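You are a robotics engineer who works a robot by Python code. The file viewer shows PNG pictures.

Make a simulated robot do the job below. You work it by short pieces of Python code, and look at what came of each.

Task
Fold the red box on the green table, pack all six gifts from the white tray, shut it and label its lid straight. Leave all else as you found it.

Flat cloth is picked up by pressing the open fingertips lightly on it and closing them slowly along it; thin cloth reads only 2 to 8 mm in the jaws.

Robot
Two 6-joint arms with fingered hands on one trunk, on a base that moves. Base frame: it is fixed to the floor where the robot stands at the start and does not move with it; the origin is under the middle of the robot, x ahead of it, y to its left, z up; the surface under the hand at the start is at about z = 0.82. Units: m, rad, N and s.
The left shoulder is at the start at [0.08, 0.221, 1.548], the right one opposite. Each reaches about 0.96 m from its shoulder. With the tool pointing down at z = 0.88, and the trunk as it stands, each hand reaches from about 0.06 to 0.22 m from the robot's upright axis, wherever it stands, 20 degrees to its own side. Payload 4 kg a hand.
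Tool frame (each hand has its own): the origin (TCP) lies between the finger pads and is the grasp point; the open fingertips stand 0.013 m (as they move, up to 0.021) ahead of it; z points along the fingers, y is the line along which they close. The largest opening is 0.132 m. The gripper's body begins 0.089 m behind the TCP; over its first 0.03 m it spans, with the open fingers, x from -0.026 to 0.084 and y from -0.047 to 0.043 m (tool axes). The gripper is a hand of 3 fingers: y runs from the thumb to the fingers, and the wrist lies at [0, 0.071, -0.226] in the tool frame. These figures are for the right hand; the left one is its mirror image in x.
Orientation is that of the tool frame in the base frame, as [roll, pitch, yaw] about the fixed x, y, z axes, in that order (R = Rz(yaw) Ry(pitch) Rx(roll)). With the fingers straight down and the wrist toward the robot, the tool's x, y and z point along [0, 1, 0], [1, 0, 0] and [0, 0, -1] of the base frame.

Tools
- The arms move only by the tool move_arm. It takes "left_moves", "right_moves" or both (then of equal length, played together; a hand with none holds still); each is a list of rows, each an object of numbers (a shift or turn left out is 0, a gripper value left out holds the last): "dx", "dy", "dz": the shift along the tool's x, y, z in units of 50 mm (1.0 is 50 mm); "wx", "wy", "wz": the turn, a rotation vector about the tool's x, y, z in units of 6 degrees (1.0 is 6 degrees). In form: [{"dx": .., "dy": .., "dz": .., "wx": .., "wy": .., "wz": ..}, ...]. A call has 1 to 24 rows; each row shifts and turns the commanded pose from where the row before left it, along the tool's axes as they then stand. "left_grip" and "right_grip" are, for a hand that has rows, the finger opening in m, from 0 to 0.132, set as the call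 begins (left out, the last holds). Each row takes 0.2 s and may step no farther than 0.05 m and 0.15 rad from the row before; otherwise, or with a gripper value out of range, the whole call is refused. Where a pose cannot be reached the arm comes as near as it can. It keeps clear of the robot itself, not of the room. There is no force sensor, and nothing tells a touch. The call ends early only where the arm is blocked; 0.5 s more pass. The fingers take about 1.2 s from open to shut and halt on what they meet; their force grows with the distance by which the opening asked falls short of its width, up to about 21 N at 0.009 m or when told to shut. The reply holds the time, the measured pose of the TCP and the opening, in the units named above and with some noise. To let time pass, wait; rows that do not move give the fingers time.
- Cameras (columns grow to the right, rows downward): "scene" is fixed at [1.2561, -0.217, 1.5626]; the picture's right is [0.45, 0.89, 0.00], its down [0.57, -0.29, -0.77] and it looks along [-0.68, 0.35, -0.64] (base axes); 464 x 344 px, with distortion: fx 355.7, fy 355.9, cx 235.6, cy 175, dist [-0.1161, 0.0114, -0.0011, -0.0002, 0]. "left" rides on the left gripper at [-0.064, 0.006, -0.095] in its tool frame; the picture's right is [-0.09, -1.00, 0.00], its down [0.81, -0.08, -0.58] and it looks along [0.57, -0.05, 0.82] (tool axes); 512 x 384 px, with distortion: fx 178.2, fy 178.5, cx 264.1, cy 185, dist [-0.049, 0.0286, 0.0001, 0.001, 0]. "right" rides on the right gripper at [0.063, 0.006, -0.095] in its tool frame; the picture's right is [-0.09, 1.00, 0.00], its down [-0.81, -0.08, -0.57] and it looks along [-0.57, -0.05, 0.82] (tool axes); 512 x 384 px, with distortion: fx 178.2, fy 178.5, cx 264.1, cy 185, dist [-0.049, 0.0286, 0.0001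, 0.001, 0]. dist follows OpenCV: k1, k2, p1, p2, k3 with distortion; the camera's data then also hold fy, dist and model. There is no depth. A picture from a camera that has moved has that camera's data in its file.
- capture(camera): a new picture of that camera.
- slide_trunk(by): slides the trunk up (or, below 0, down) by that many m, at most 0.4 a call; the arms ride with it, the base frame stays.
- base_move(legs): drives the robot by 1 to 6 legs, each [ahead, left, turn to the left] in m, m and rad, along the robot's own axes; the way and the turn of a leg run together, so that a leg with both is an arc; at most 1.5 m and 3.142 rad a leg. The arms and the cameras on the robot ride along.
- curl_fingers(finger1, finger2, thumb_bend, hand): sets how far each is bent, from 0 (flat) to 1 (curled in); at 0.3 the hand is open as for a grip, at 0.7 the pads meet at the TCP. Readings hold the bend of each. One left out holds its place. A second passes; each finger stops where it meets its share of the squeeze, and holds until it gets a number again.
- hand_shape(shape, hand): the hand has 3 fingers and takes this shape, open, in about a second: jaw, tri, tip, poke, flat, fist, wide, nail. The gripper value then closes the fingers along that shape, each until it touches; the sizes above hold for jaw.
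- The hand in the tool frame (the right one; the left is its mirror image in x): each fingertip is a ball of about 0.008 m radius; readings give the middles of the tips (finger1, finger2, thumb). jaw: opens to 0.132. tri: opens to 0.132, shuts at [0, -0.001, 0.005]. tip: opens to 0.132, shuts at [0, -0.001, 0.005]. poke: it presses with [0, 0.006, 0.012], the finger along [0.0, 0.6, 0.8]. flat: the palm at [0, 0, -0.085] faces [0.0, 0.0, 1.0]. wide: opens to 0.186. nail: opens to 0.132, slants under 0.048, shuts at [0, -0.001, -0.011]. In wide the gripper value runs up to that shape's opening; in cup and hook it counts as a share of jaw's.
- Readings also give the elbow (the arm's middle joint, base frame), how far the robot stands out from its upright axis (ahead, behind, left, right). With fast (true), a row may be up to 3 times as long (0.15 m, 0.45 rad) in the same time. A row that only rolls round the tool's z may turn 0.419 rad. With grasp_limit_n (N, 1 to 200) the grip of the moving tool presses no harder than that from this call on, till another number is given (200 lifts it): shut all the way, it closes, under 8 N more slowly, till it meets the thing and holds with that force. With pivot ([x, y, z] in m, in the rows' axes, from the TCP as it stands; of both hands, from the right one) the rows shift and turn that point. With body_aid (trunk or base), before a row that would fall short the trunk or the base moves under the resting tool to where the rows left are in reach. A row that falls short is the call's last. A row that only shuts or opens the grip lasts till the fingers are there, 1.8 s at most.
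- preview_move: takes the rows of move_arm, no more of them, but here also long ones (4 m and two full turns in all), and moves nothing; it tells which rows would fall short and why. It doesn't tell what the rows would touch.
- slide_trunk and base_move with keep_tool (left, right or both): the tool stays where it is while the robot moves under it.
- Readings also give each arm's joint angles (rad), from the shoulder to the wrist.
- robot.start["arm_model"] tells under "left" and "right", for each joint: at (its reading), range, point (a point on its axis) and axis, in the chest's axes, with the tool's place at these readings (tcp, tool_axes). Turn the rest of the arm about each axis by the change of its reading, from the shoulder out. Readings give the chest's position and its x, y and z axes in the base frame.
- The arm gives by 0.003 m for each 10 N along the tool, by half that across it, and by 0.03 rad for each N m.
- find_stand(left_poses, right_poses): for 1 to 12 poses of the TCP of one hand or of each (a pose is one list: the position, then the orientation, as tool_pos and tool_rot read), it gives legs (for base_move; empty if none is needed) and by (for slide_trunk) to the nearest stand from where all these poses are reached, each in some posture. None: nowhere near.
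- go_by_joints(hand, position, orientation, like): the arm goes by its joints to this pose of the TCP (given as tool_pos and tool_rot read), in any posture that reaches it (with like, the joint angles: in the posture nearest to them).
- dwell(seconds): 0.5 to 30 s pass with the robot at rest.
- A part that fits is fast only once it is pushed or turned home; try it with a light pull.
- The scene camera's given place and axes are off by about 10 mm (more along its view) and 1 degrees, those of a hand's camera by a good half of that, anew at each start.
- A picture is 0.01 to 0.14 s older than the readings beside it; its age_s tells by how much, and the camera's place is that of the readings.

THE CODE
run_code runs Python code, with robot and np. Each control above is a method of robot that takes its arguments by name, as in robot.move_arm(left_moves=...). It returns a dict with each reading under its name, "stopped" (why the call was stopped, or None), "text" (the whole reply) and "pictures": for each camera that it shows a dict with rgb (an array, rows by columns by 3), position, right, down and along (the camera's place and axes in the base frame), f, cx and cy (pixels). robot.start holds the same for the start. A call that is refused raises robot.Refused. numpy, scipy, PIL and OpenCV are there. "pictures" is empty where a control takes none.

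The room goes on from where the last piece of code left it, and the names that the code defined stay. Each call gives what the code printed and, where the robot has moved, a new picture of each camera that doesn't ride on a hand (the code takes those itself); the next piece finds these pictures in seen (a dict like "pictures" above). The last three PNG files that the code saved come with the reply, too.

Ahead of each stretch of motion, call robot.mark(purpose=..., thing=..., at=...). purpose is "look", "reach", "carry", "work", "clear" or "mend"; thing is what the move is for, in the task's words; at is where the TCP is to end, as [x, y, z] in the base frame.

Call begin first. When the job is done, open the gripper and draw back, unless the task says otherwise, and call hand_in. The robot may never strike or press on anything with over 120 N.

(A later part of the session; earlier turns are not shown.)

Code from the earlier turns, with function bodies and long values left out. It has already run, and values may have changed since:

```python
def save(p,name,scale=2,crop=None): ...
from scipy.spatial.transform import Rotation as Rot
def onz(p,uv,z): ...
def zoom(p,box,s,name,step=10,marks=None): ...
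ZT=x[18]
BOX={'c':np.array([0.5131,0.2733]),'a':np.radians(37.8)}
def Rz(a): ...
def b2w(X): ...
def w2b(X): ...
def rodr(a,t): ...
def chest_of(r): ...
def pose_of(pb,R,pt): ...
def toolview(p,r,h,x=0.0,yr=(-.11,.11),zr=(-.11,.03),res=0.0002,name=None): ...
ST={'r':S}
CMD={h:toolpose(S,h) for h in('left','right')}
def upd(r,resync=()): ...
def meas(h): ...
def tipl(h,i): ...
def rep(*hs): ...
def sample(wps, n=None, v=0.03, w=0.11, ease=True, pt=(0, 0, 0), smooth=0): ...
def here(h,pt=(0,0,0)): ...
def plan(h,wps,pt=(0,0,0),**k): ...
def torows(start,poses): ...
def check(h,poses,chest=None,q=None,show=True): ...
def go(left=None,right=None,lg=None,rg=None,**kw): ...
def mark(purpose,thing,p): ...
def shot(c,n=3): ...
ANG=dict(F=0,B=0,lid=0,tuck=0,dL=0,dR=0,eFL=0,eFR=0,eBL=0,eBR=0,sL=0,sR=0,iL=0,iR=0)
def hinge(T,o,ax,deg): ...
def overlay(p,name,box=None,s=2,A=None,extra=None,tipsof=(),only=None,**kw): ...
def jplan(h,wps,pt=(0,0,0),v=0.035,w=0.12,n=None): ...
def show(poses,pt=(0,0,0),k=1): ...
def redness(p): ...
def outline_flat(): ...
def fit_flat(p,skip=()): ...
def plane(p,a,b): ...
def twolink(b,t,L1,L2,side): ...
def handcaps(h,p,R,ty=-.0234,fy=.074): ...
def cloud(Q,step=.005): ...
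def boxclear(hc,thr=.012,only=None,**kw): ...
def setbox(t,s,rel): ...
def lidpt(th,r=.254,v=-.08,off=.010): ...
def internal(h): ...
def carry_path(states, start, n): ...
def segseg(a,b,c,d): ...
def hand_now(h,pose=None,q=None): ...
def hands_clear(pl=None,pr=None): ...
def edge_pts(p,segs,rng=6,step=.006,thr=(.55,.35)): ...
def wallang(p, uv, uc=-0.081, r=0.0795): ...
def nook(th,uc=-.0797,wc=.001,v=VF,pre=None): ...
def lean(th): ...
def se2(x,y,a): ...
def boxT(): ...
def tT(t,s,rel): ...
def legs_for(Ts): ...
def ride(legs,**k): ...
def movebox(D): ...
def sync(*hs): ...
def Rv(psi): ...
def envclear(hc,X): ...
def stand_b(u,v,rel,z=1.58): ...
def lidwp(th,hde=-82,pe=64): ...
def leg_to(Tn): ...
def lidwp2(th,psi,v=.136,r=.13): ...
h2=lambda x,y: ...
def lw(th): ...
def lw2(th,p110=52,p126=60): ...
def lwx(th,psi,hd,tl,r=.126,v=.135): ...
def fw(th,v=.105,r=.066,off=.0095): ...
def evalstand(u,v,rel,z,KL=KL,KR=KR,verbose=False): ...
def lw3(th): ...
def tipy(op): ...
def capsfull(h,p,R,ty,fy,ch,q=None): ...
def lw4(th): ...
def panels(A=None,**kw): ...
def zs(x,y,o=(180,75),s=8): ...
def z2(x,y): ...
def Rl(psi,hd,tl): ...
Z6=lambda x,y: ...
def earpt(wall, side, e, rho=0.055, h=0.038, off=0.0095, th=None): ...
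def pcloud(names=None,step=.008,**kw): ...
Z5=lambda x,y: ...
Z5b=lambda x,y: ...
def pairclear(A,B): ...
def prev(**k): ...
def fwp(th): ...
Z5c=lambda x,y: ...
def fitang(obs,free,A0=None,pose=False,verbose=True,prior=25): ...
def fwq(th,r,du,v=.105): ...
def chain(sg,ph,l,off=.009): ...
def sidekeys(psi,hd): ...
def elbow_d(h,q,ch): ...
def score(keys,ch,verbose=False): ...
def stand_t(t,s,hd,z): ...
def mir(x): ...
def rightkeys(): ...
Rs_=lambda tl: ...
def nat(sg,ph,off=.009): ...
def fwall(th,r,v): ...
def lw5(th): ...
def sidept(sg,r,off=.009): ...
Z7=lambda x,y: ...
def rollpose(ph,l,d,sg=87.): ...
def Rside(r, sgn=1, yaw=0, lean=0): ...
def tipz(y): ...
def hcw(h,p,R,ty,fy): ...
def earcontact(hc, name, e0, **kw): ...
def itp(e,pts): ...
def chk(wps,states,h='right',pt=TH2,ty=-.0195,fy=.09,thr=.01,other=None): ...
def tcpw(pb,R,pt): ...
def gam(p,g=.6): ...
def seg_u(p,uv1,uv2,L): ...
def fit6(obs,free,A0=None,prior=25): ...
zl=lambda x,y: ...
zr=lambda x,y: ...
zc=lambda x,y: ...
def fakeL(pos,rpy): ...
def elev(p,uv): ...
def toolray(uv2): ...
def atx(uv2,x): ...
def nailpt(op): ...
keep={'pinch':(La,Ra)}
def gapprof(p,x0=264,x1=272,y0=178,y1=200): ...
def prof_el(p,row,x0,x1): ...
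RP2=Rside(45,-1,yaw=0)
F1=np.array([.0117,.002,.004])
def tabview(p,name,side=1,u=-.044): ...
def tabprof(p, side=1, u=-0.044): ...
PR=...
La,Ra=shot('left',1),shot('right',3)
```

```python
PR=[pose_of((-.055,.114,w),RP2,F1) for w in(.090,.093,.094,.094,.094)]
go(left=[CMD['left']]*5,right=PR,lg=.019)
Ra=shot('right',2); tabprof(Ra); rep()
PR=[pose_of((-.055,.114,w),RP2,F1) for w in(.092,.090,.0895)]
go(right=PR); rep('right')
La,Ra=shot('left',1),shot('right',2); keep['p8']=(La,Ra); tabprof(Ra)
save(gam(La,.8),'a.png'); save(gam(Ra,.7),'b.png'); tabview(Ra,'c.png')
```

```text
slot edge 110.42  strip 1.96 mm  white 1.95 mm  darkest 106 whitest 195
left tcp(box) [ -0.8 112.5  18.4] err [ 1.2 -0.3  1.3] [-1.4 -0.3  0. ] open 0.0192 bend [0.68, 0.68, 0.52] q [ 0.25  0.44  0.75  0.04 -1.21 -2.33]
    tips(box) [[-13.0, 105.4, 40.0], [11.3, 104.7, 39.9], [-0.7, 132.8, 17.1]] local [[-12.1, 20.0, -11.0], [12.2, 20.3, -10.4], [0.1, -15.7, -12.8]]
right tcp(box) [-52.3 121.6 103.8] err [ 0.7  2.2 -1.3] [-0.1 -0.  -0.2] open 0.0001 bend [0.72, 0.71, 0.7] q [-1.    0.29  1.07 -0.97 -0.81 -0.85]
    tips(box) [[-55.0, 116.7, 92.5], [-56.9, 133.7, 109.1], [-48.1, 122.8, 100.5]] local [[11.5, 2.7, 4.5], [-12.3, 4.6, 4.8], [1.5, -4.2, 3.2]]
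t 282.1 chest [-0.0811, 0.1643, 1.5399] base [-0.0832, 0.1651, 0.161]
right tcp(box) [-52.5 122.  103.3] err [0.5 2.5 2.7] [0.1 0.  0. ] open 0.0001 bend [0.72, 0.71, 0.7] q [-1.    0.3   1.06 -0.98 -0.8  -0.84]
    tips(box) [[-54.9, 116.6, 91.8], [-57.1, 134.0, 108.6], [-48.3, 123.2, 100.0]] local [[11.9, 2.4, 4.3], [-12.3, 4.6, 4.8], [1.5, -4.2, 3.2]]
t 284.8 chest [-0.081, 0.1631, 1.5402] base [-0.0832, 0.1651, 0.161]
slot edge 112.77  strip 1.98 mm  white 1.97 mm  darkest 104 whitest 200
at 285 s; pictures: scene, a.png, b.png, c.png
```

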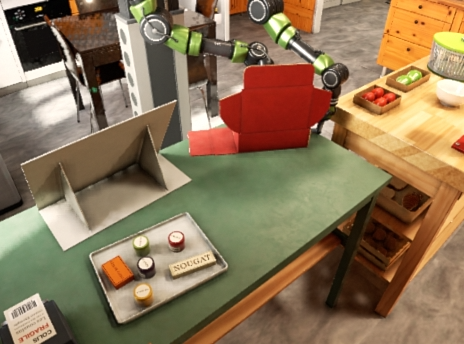

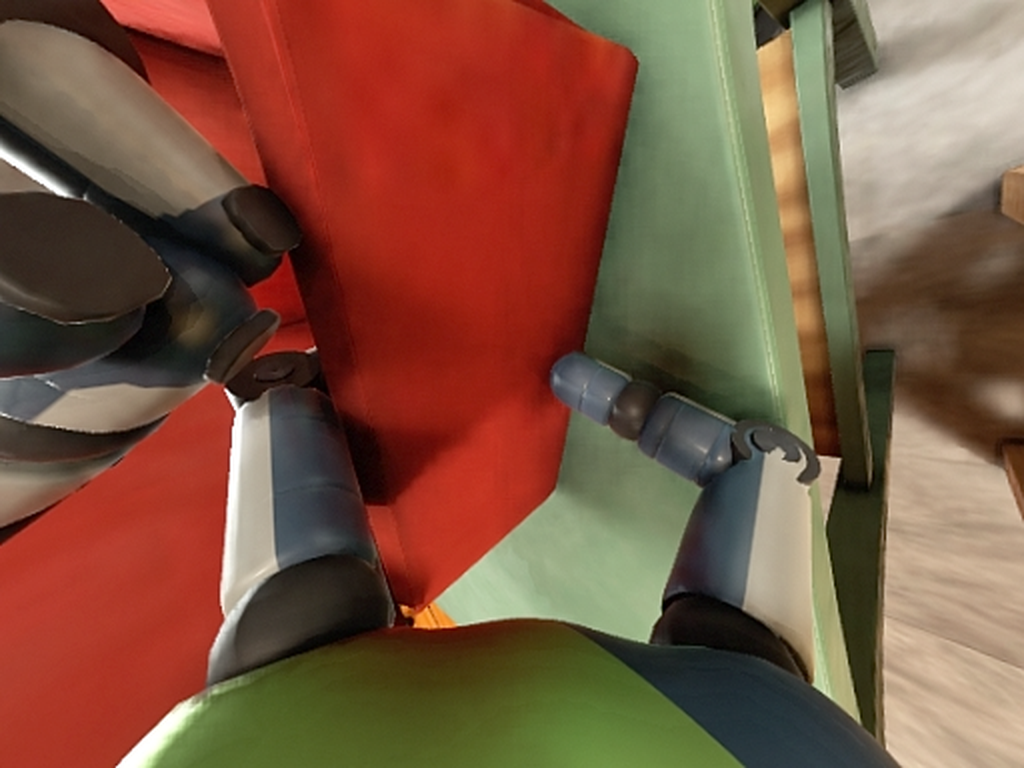

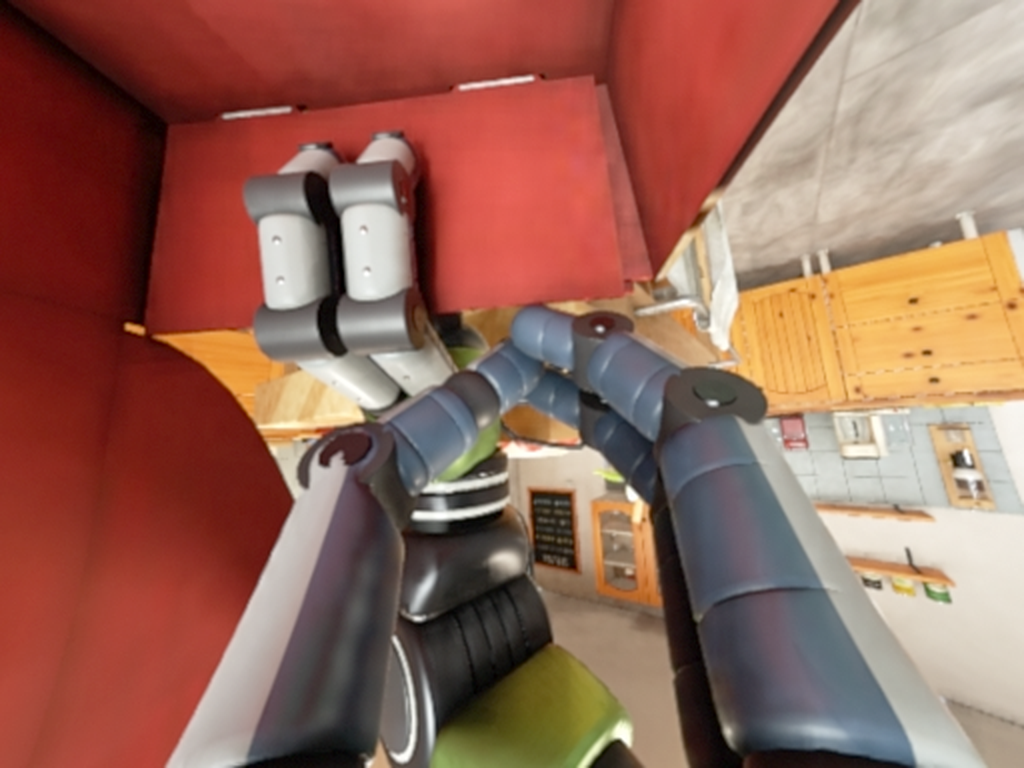

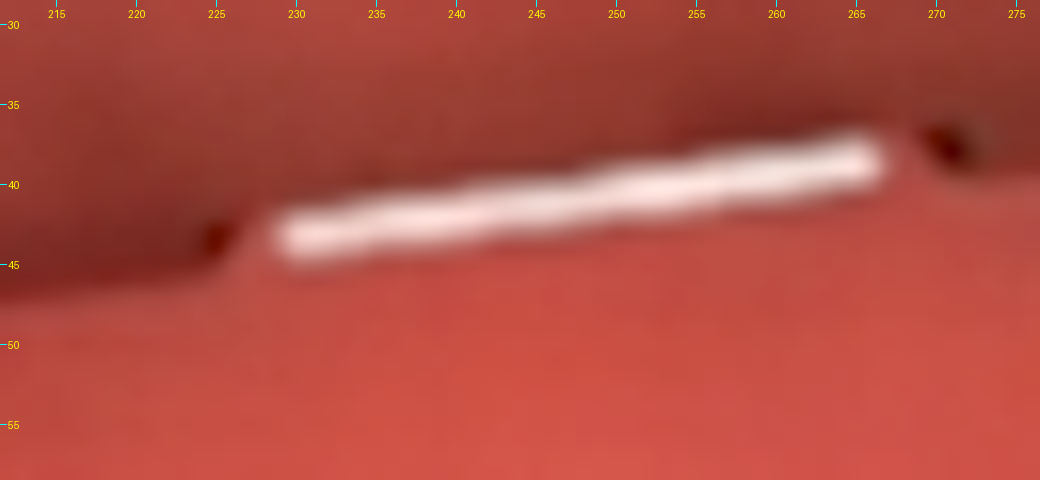

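```python
go(left=[CMD['left']]*6,lg=0.0,grasp_limit_n=7.8); rep()
La,Ra=shot('left',1),shot('right',2); keep['p9']=(La,Ra)
save(gam(La,.8),'a.png'); save(gam(Ra,.7),'b.png'); tabview(Ra,'c.png')
try: tabprof(Ra)
except Exception as e: print(e)
```

```text
left tcp(box) [ -0.8 113.   18.9] err [1.1 0.2 1.8] [-1.2 -0.1  0. ] open 0.0164 bend [0.7, 0.7, 0.53] q [ 0.24  0.44  0.74  0.04 -1.21 -2.32]
    tips(box) [[-13.3, 107.9, 39.8], [11.1, 107.5, 38.4], [-0.8, 131.9, 19.7]] local [[-12.4, 17.9, -11.9], [12.0, 17.3, -10.6], [0.1, -13.3, -13.4]]
right tcp(box) [-52.4 122.6 104.1] err [0.6 3.2 3.5] [0.1 0.1 0. ] open 0.0001 bend [0.72, 0.71, 0.7] q [-1.    0.3   1.06 -0.98 -0.8  -0.84]
    tips(box) [[-54.9, 117.3, 92.6], [-57.0, 134.7, 109.4], [-48.3, 123.8, 100.8]] local [[11.9, 2.4, 4.3], [-12.3, 4.6, 4.8], [1.5, -4.2, 3.2]]
t 286.2 chest [-0.081, 0.1634, 1.5401] base [-0.0832, 0.1651, 0.161]
slot edge 114.64  strip 1.87 mm  white 2.14 mm  darkest 46 whitest 191
at 286 s; pictures: scene, a.png, b.png, c.png
```

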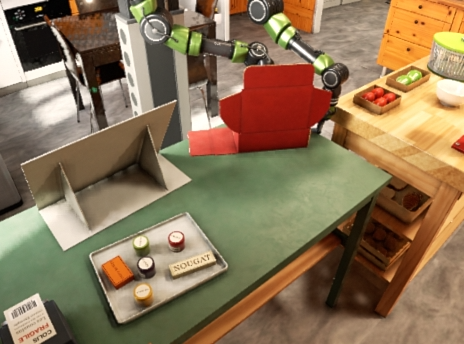

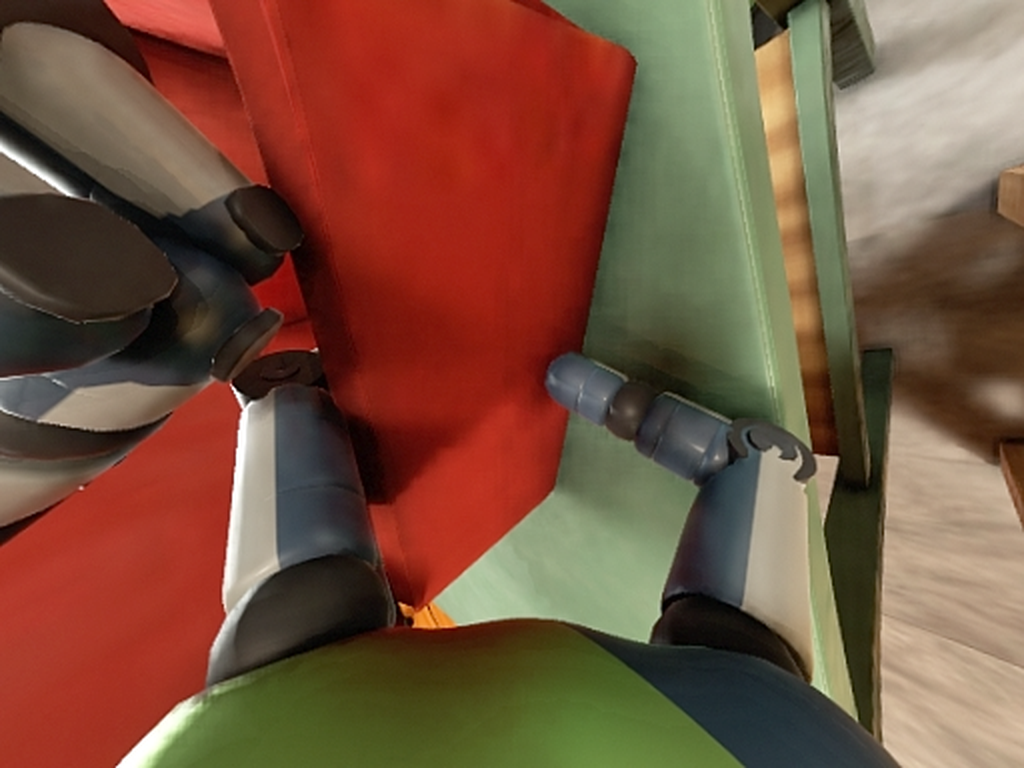

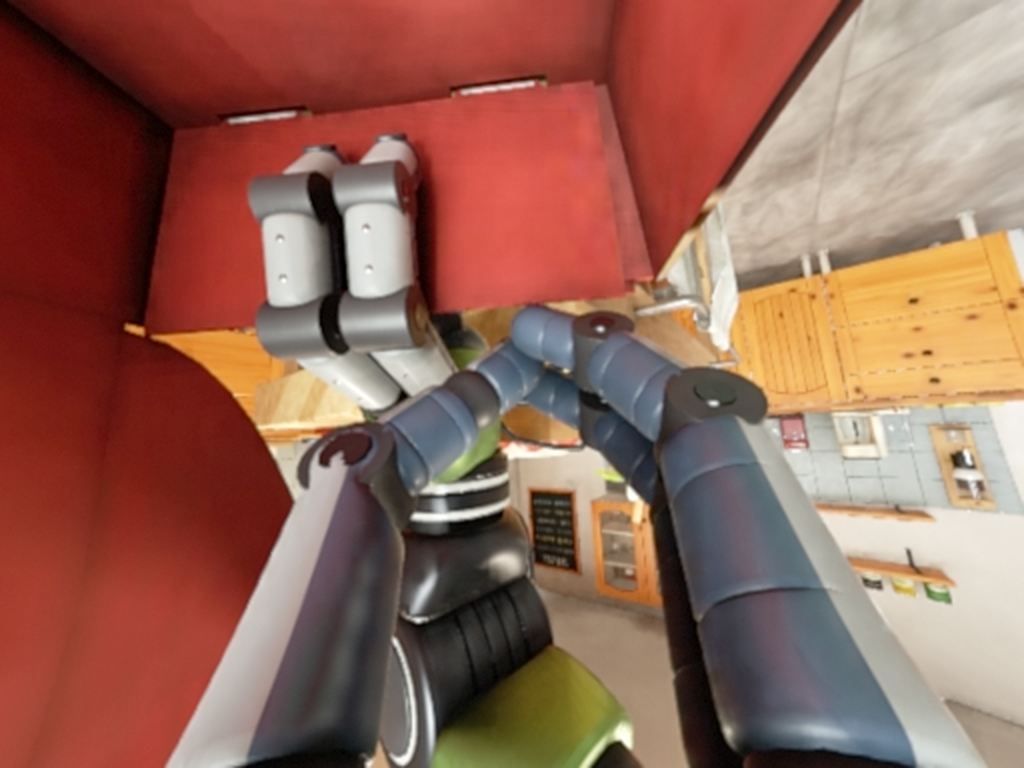

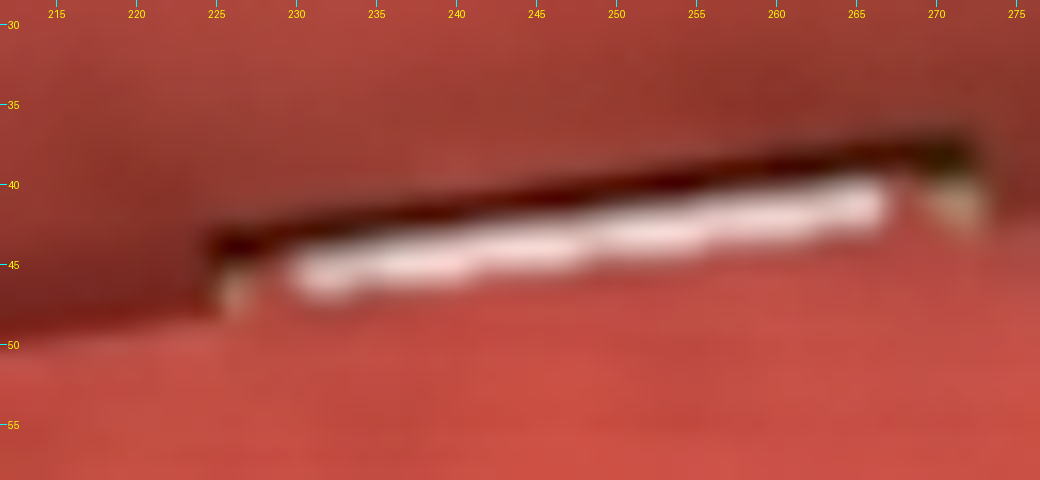

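```python
def onw(p,uv,w): return np.round(w2b(onz(p,uv,ZT+w))*1000,1)
print('slots',onw(Ra,[(224.7,42.8),(272.6,36.8),z2(221,118),z2(306,107)],.003))
print('inner wall foot corners',onw(Ra,[z2(594,82),z2(174,129)],.007))
print('front wall top',onw(Ra,[z2(656,281),z2(720,190),z2(862,5)],.081))
print('inner wall top',onw(Ra,[z2(627,298),z2(146,334)],.086),'back wall top',onw(Ra,[z2(125,325),z2(0,295)],.081))
def Rlean(r,lean): return Rside(r,-1,lean=lean)
print(np.round(Rlean(35,30).T@Rz(BOX['a']),2))
```

```text
slots [[-30.1 115.    3. ]
 [-64.2 114.6   3. ]
 [ 57.9 117.4   3. ]
 [ 24.4 116.4   3. ]]
inner wall foot corners [[-80.5 115.7   7. ]
 [ 74.6 116.7   7. ]]
front wall top [[-93.1 117.6  81. ]
 [-93.7  75.4  81. ]
 [-95.   46.6  81. ]]
inner wall top [[-83.6 117.2  86. ]
 [ 73.9 115.6  86. ]] back wall top [[ 86.  118.9  81. ]
 [ 85.1  94.3  81. ]]
[[ 0.29 -0.82 -0.5 ]
 [-0.87  0.   -0.5 ]
 [ 0.41  0.57 -0.71]]
at 286 s; pictures: none, as the robot has not moved
```

```python
BOX['c']=b2w([-.003,-.001,0])[:2]
RW=Rlean(35,28); ANG.update(F=84,B=88.5)
wp=[((-.053,.113,.101),RP2),((-.08,.1,.104),Rlean(41,10)),((-.108,.088,.092),Rlean(37,22)),((-.112,.085,.072),RW),((-.105,.085,.065),RW)]
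PR=plan('right',wp,pt=F1,v=.018,w=.1,smooth=1); PR+=[pose_of((u,.085,.065),RW,F1) for u in(-.099,-.094,-.0915,-.0915)]
check('right',PR); hands_clear(pr=PR); ch=chest_of(ST['r'])
for p,R in PR:
    hc=hcw('right',p,R,-.004,.003); print(np.round(w2b(p+R@F1)*1000),boxclear(hc,.006))
```

```text
right 12 rows: ik err 0.0000 margin 0.56 max step 0.17 stand clear 0.251 (row 0) min|q6| 0.82 end q [-1.25  0.45  0.62 -1.47 -1.19 -0.58]
hands clear (0.02, 0, 'f1a', 'th2')
[-55. 113.  96.] []
[-63. 108. 101.] []
[-76. 102. 102.] []
[-89.  96. 100.] []
[-100.   91.   94.] []
[-108.   87.   84.] []
[-109.   85.   73.] []
[-105.   85.   65.] [('th2', 'F', 3)]
[-99.  85.  65.] [('th2', 'F', -3), ('f0b', 'F', 4)]
[-94.  85.  65.] [('th2', 'F', -8), ('f0b', 'F', -1), ('f1b', 'F', 4)]
[-91.  85.  65.] [('th2', 'F', -8), ('f0b', 'F', -3), ('f1b', 'F', 1)]
[-91.  85.  65.] [('th2', 'F', -8), ('f0b', 'F', -3), ('f1b', 'F', 1)]
at 286 s; pictures: none, as the robot has not moved
```

```python
wp[3]=((-.116,.085,.074),RW); wp[4]=((-.11,.085,.066),RW); wp[2]=((-.11,.088,.093),Rlean(37,22))
PR=plan('right',wp,pt=F1,v=.018,w=.1,smooth=1); PR+=[pose_of((u,.085,.066),RW,F1) for u in(-.104,-.099,-.095,-.095)]
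mark('work','front wall of the red box',PR[-1][0])
go(right=PR); rep()
La,Ra=shot('left',1),shot('right',2)
save(gam(La,.8),'a.png'); overlay(gam(Ra,.7),'b.png',s=2,only=['F','iL','base'],F=89.5)
```

```text
left tcp(box) [  1.1 113.8  19.7] err [ 0.1 -0.   2.6] [-1.2 -0.1  0. ] open 0.0163 bend [0.7, 0.7, 0.53] q [ 0.24  0.44  0.75  0.04 -1.21 -2.32]
    tips(box) [[-11.4, 108.7, 40.6], [13.1, 108.2, 39.2], [0.8, 132.6, 21.1]] local [[-12.4, 17.9, -11.9], [12.0, 17.3, -10.6], [-0.3, -12.9, -13.8]]
right tcp(box) [-96.9  92.9  75. ] err [ 1.   0.6 -0.8] [-0.1  0.2 -0.2] open 0.0001 bend [0.72, 0.71, 0.7] q [-1.26  0.44  0.66 -1.46 -1.21 -0.6 ]
    tips(box) [[-94.4, 86.8, 63.2], [-102.4, 105.7, 75.6], [-92.6, 95.0, 74.7]] local [[11.6, 3.3, 6.0], [-12.3, 4.6, 4.8], [-0.5, -3.6, 3.1]]
t 288.9 chest [-0.08, 0.164, 1.5399] base [-0.0832, 0.1651, 0.161]
at 291 s; pictures: scene, a.png, b.png
```

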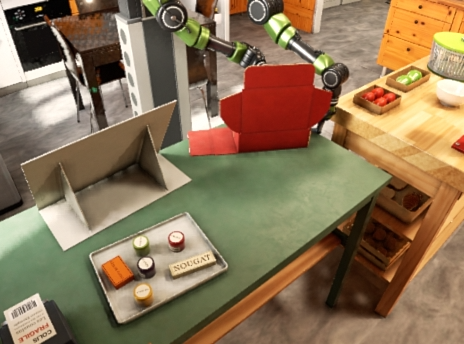

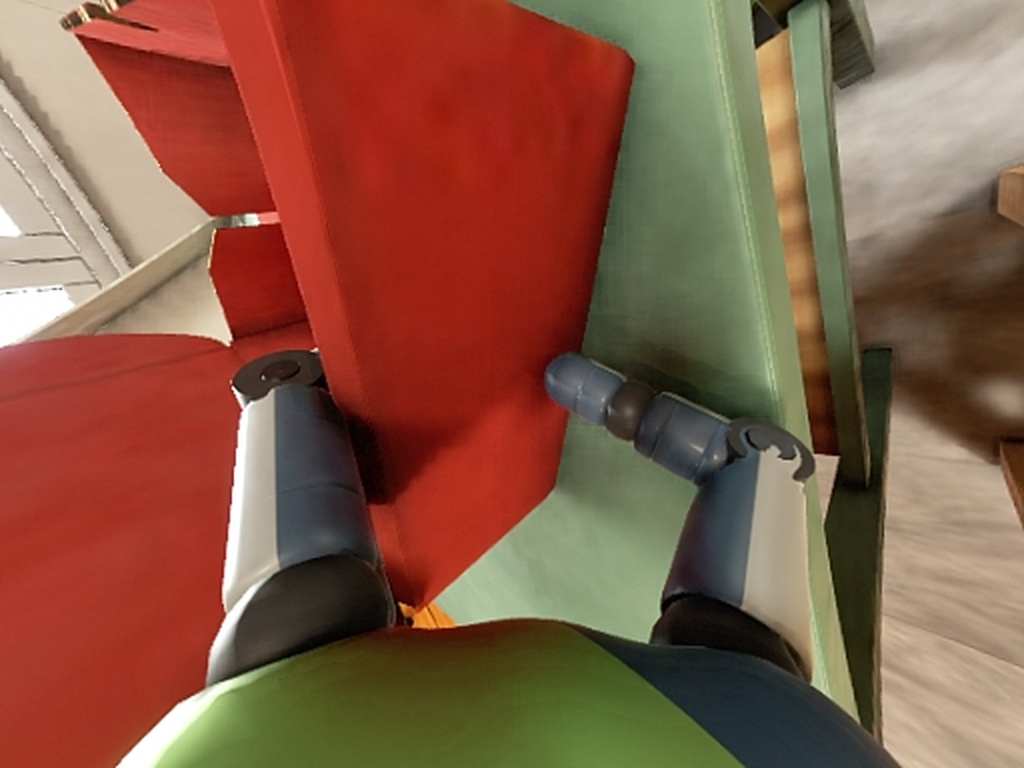

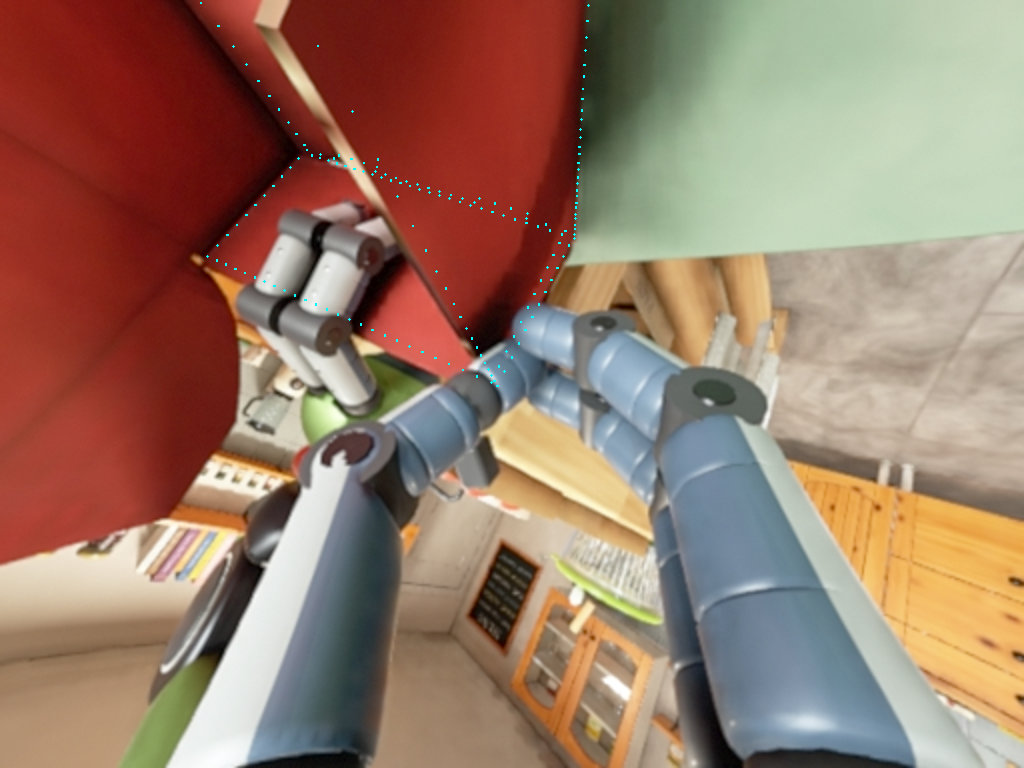

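```python
go(left=[CMD['left']]*2,lg=0.0,grasp_limit_n=15)
wp=[((-.103,.086,.072),RW),((-.103,.09,.093),Rlean(38,20)),((-.08,.103,.103),Rlean(42,9)),((-.054,.1145,.101),RP2),((-.052,.115,.096),RP2)]
PR=plan('right',wp,pt=F1,v=.018,w=.1,smooth=1); check('right',PR); hands_clear(pr=PR)
mark('work','top of the left wall of the red box',pose_of((-.052,.115,.087),RP2,F1)[0])
go(right=PR); rep()
La,Ra=shot('left',1),shot('right',2); keep['p10']=(La,Ra); tabprof(Ra)
save(gam(La,.8),'a.png'); save(gam(Ra,.7),'b.png'); tabview(Ra,'c.png')
```

```text
right 8 rows: ik err 0.0000 margin 0.60 max step 0.15 stand clear 0.250 (row 7) min|q6| 0.81 end q [-1.    0.3   1.07 -0.97 -0.81 -0.86]
hands clear (0.015, 7, 'f1a', 'th2')
left tcp(box) [  0.4 114.4  18.1] err [-0.6  0.6  1. ] [-1.2 -0.2 -0. ] open 0.013 bend [0.72, 0.72, 0.54] q [ 0.24  0.43  0.76  0.04 -1.22 -2.32]
    tips(box) [[-11.2, 111.7, 37.7], [12.9, 111.4, 37.6], [1.5, 131.9, 20.3]] local [[-11.6, 15.3, -12.6], [12.5, 15.4, -12.3], [1.1, -11.4, -13.5]]
right tcp(box) [-46.5 123.7 106.5] err [ 3.5  3.3 -0.6] [-0.1  0.1 -0.2] open 0.0001 bend [0.72, 0.71, 0.7] q [-0.99  0.29  1.08 -0.96 -0.81 -0.86]
    tips(box) [[-49.2, 118.3, 94.2], [-51.1, 135.8, 111.8], [-42.3, 125.8, 103.9]] local [[12.5, 2.7, 4.9], [-12.3, 4.6, 4.8], [0.3, -4.2, 3.3]]
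t 296.1 chest [-0.0798, 0.1639, 1.5399] base [-0.0832, 0.1651, 0.161]
slot edge 113.14  strip 2.09 mm  white 2.17 mm  darkest 37 whitest 183
at 298 s; pictures: scene, a.png, b.png, c.png
```

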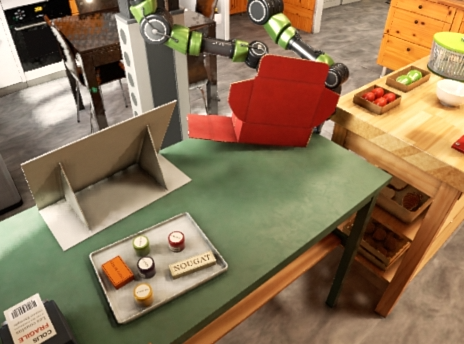

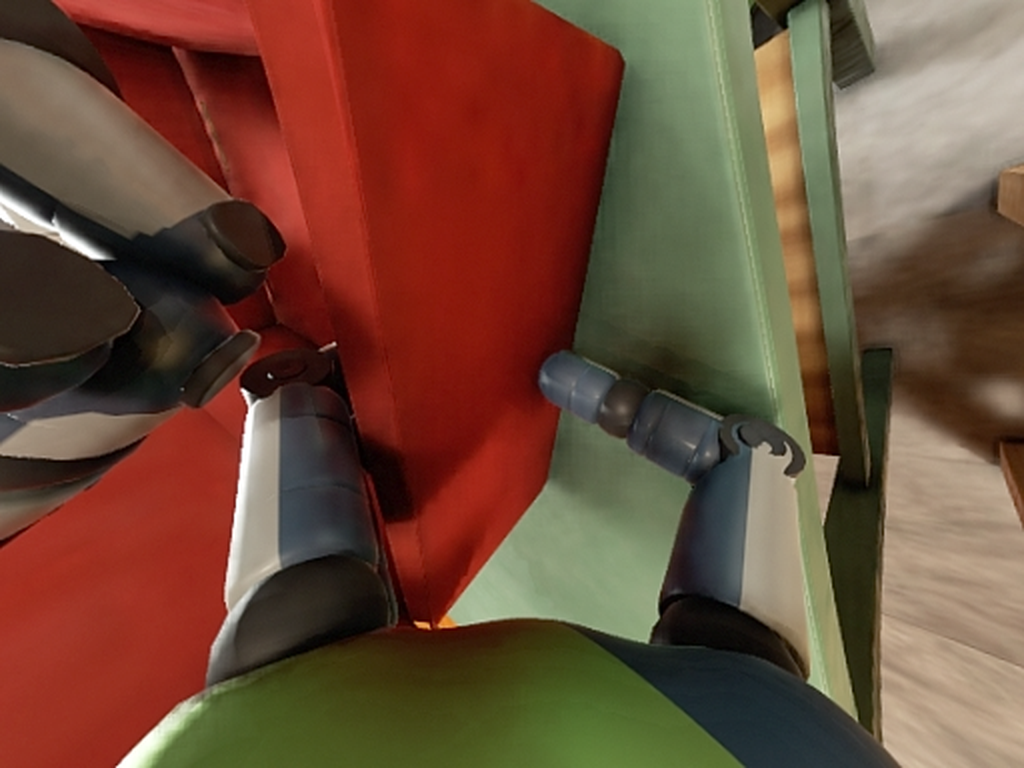

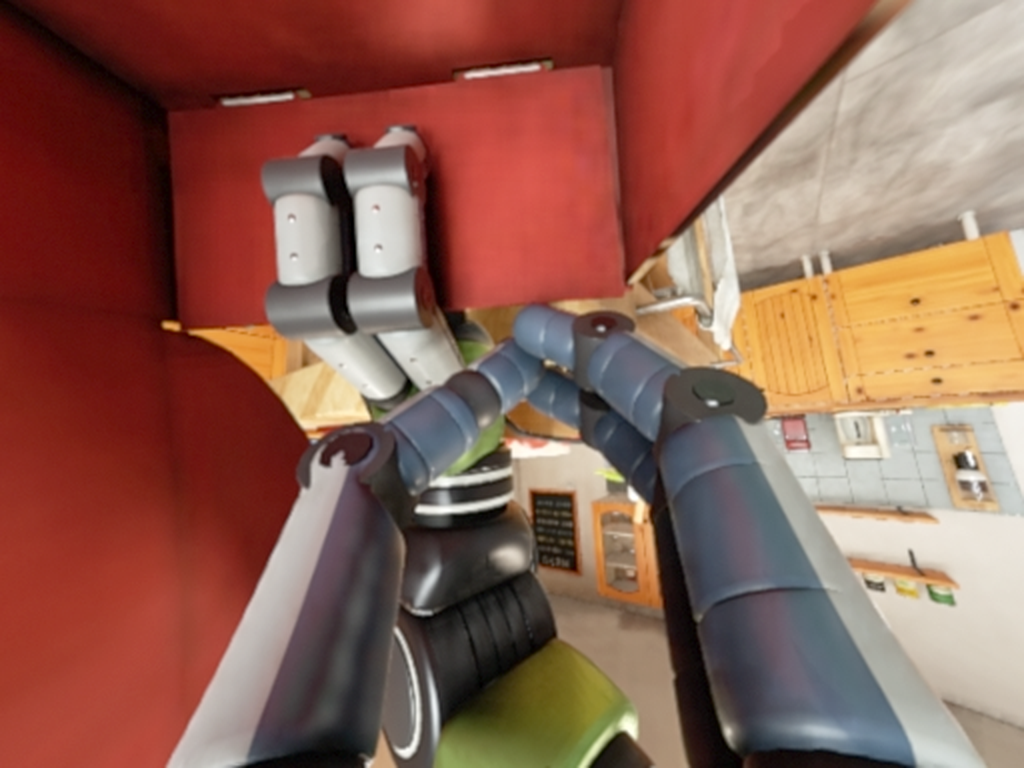

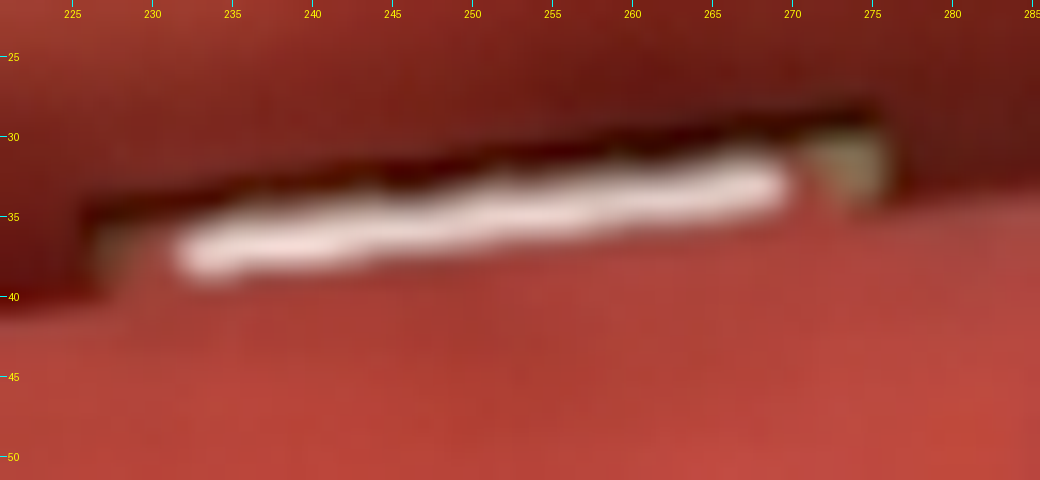

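```python
Sa=shot('scene',1); zoom(Sa,(175,40,355,160),6,'c.png')
zc=lambda x,y: zs(x,y,(175,40),6)
```

```text
at 300 s; pictures: c.png
```

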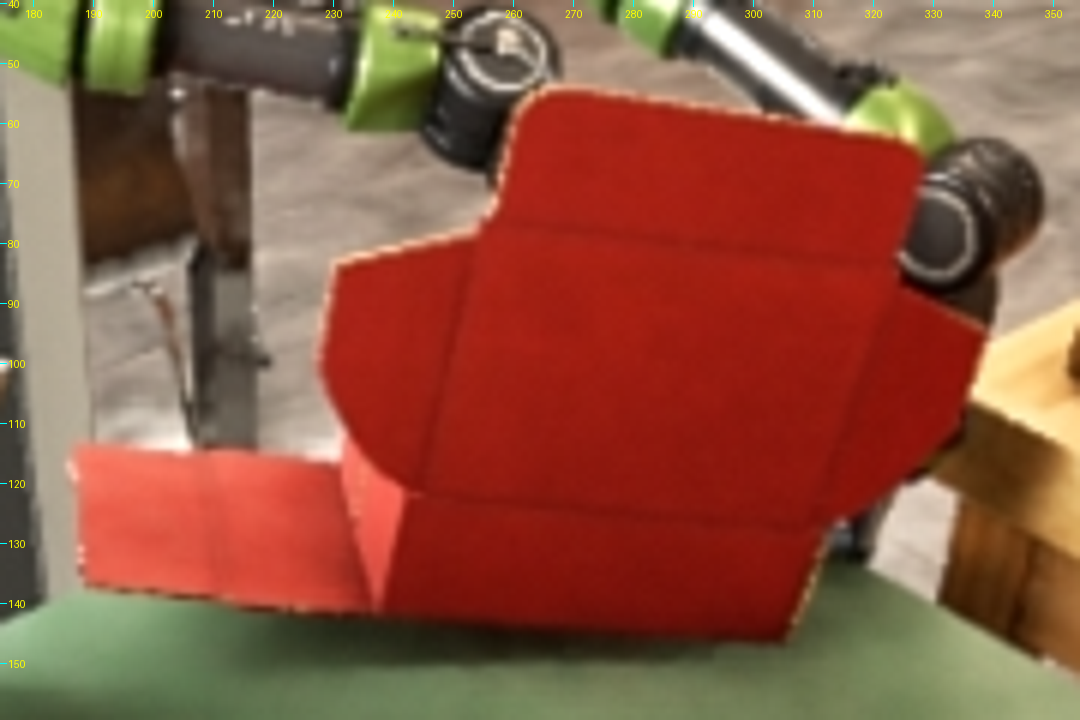

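```python
obs=[(Sa,'dR',5,zc(334,264)),(Sa,'dL',5,zc(989,330)),(Sa,'B',3,zc(786,641)),(Sa,'B',0,zc(383,614)),(Sa,'iR',10,zc(84,586)),(Sa,'iR',1,zc(77,444)),
(La,'sL',0,z2(622,58)),(La,'sL',3,z2(547,481)),(Ra,None,(-.0605,.1165,.003),(275.5,28.3)),(Ra,None,(-.0275,.1165,.003),(225.6,34.2)),(Ra,None,(.061,.1165,.003),z2(215,95)),(Ra,None,(.0275,.1165,.003),z2(303,86))]
A,d,Rr=fit6(obs,['B'])
foot=Rr@np.array([0,.125,0])+d; print(np.round(foot*1000,1))
ang=np.degrees(Rot.from_matrix(Rr).as_rotvec()[0]); 
p,R=CMD['left']; PL=[]
for k in(.1,.3,.55,.8,.95,1,1):
    Q=Rz(BOX['a'])@rodr([1,0,0],-np.radians(ang)*k*1.05)@Rz(BOX['a']).T; o=b2w([0,foot[1],0]); PL.append((o+Q@(p-o)+[0,0,-.001*k],Q@R))
check('left',PL); show(PL)
PR=[pose_of((-.052,.113,.1),RP2,F1)]*7; hands_clear(pl=PL,pr=PR)
mark('mend','red box',PL[-1][0])
go(left=PL,right=PR); rep()
La,Ra=shot('left',1),shot('right',1); keep['p11']=(La,Ra); tabprof(Ra)
save(gam(La,.8),'a.png'); save(gam(Ra,.7),'b.png'); tabview(Ra,'c.png')
```

```text
{'B': 88.9} shift [ 0.9 -3.2 21.5] rot [-9.8  0.1  0. ] 
 res [1.  0.8 1.1 0.8 1.1 0.3 0.3 0.6 0.7 1.3 0.8 0.4] cam [-0.8  0.1  0.9  0.4 -0.7 -0.6  0.3  0.6 -0.3]
[  0.8 120.    0.1]
left 7 rows: ik err 0.0000 margin 0.70 max step 0.06 stand clear 0.422 (row 5) min|q6| 1.20 end q [ 0.17  0.31  0.98 -0.13 -1.2  -2.19]
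[[1, 113, 17], [1, 113, 16], [1, 112, 16], [1, 111, 15], [1, 111, 15], [1, 111, 15], [1, 111, 15]]
hands clear (0.005, 6, 'cam', 'f1b')
left tcp(box) [  1.9 110.5  16.9] err [ 0.9 -0.4  2.2] [-0.8 -0.1  0. ] open 0.0107 bend [0.72, 0.72, 0.56] q [ 0.17  0.3   1.   -0.12 -1.22 -2.2 ]
    tips(box) [[-9.8, 104.3, 34.0], [13.4, 103.5, 33.7], [1.9, 126.5, 23.4]] local [[-11.7, 14.3, -11.3], [11.5, 14.8, -10.6], [0.0, -10.2, -14.0]]
right tcp(box) [-47.6 118.8 111.5] err [2.4 0.3 0.4] [-0.1  0.  -0.2] open 0.0001 bend [0.72, 0.71, 0.7] q [-1.    0.28  1.11 -0.95 -0.82 -0.88]
    tips(box) [[-50.4, 113.4, 99.2], [-52.2, 130.9, 116.8], [-43.4, 120.9, 108.9]] local [[12.5, 2.7, 4.9], [-12.3, 4.6, 4.8], [0.3, -4.2, 3.3]]
t 303.0 chest [-0.0797, 0.1635, 1.5399] base [-0.0832, 0.1651, 0.161]
slot edge 110.33  strip 1.95 mm  white 1.96 mm  darkest 42 whitest 205
at 305 s; pictures: scene, a.png, b.png, c.png
```

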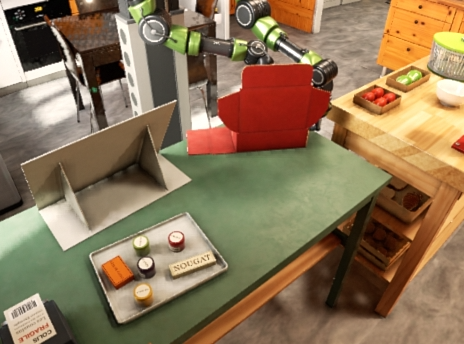

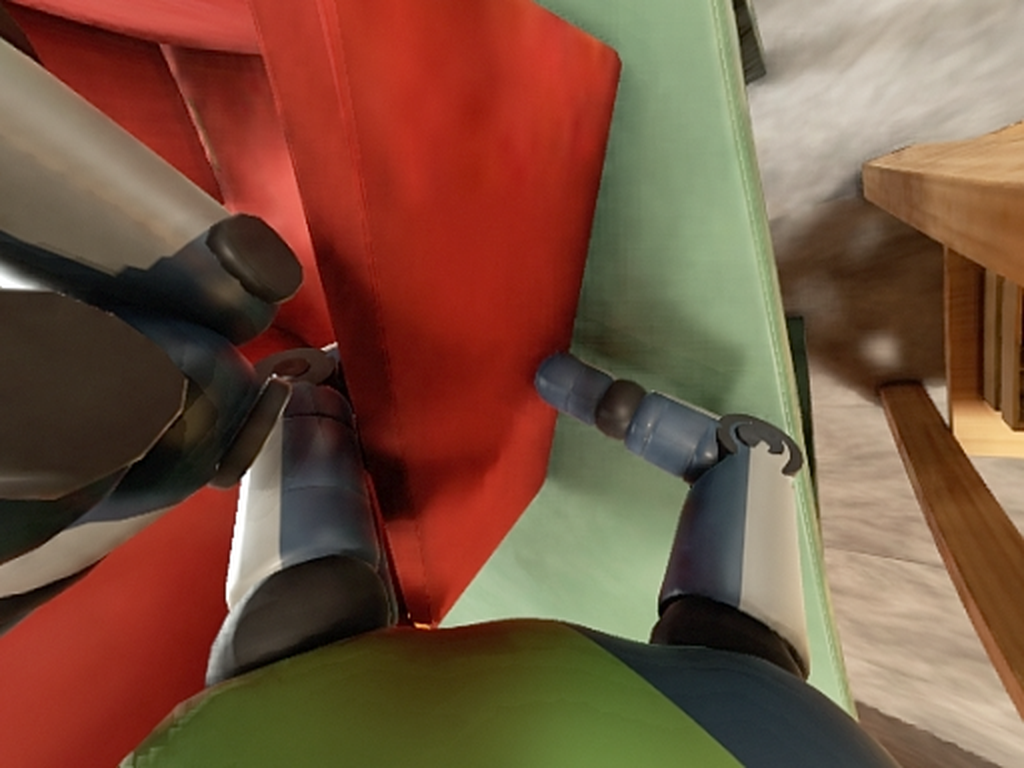

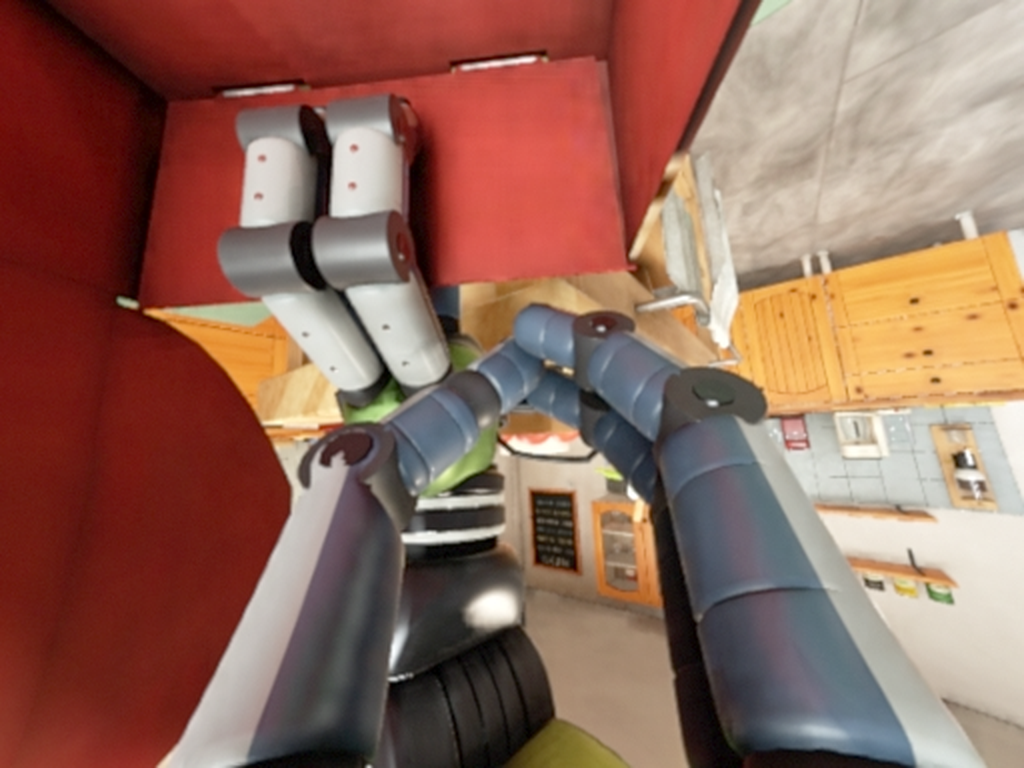

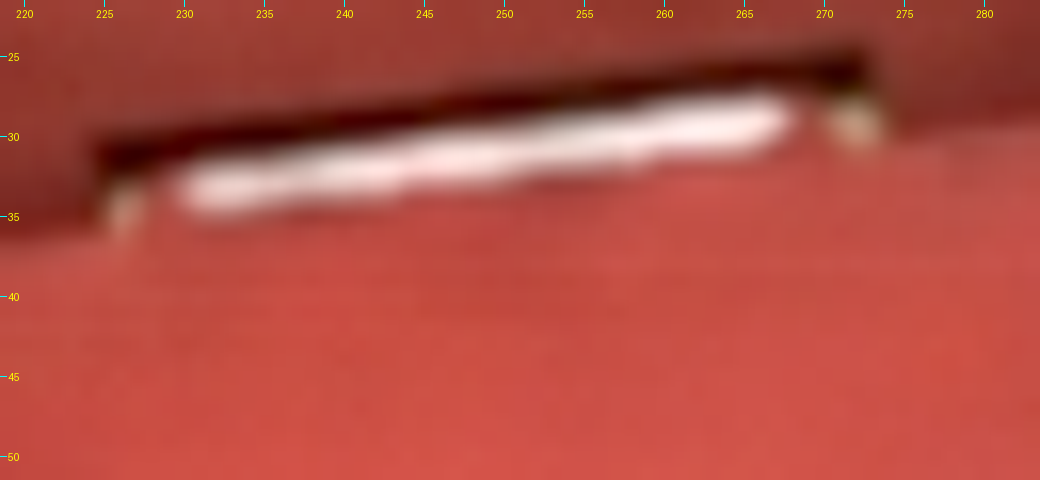

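```python
mark('work','top of the left wall of the red box',pose_of((-.052,.1115,.086),RP2,F1)[0])
PR=[pose_of((-.052,.1115,w),RP2,F1) for w in(.097,.093,.09,.087,.085,.085)]
p,R=CMD['left']; PL=[(p+[0,0,-z],R) for z in(0,0,.001,.002,.002,.002)]
go(left=PL,right=PR); rep()
La,Ra=shot('left',1),shot('right',1); keep['p12']=(La,Ra)
save(gam(La,.8),'a.png'); save(gam(Ra,.7),'b.png'); tabview(Ra,'c.png')
try: tabprof(Ra)
except Exception as e: print(e)
```

```text
left tcp(box) [  1.8 110.8  16.4] err [0.8 0.  3.7] [-0.7 -0.1  0. ] open 0.0106 bend [0.72, 0.72, 0.56] q [ 0.17  0.31  0.99 -0.12 -1.21 -2.2 ]
    tips(box) [[-9.9, 104.7, 33.5], [13.3, 103.9, 33.2], [1.8, 126.9, 22.9]] local [[-11.7, 14.3, -11.3], [11.5, 14.8, -10.6], [0.0, -10.2, -14.0]]
right tcp(box) [-49.6 120.1 102. ] err [0.4 3.1 5.9] [ 0.4 -0.  -0.1] open 0.0001 bend [0.72, 0.71, 0.7] q [-1.    0.29  1.07 -0.98 -0.8  -0.83]
    tips(box) [[-51.3, 115.0, 90.7], [-54.2, 132.1, 107.4], [-45.4, 122.2, 99.5]] local [[11.6, 1.7, 4.3], [-12.3, 4.6, 4.8], [0.3, -4.2, 3.3]]
t 306.4 chest [-0.0827, 0.1633, 1.5397] base [-0.0833, 0.1651, 0.161]
slot edge 109.23  strip 1.89 mm  white 2.13 mm  darkest 35 whitest 183
at 306 s; pictures: scene, a.png, b.png, c.png
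```

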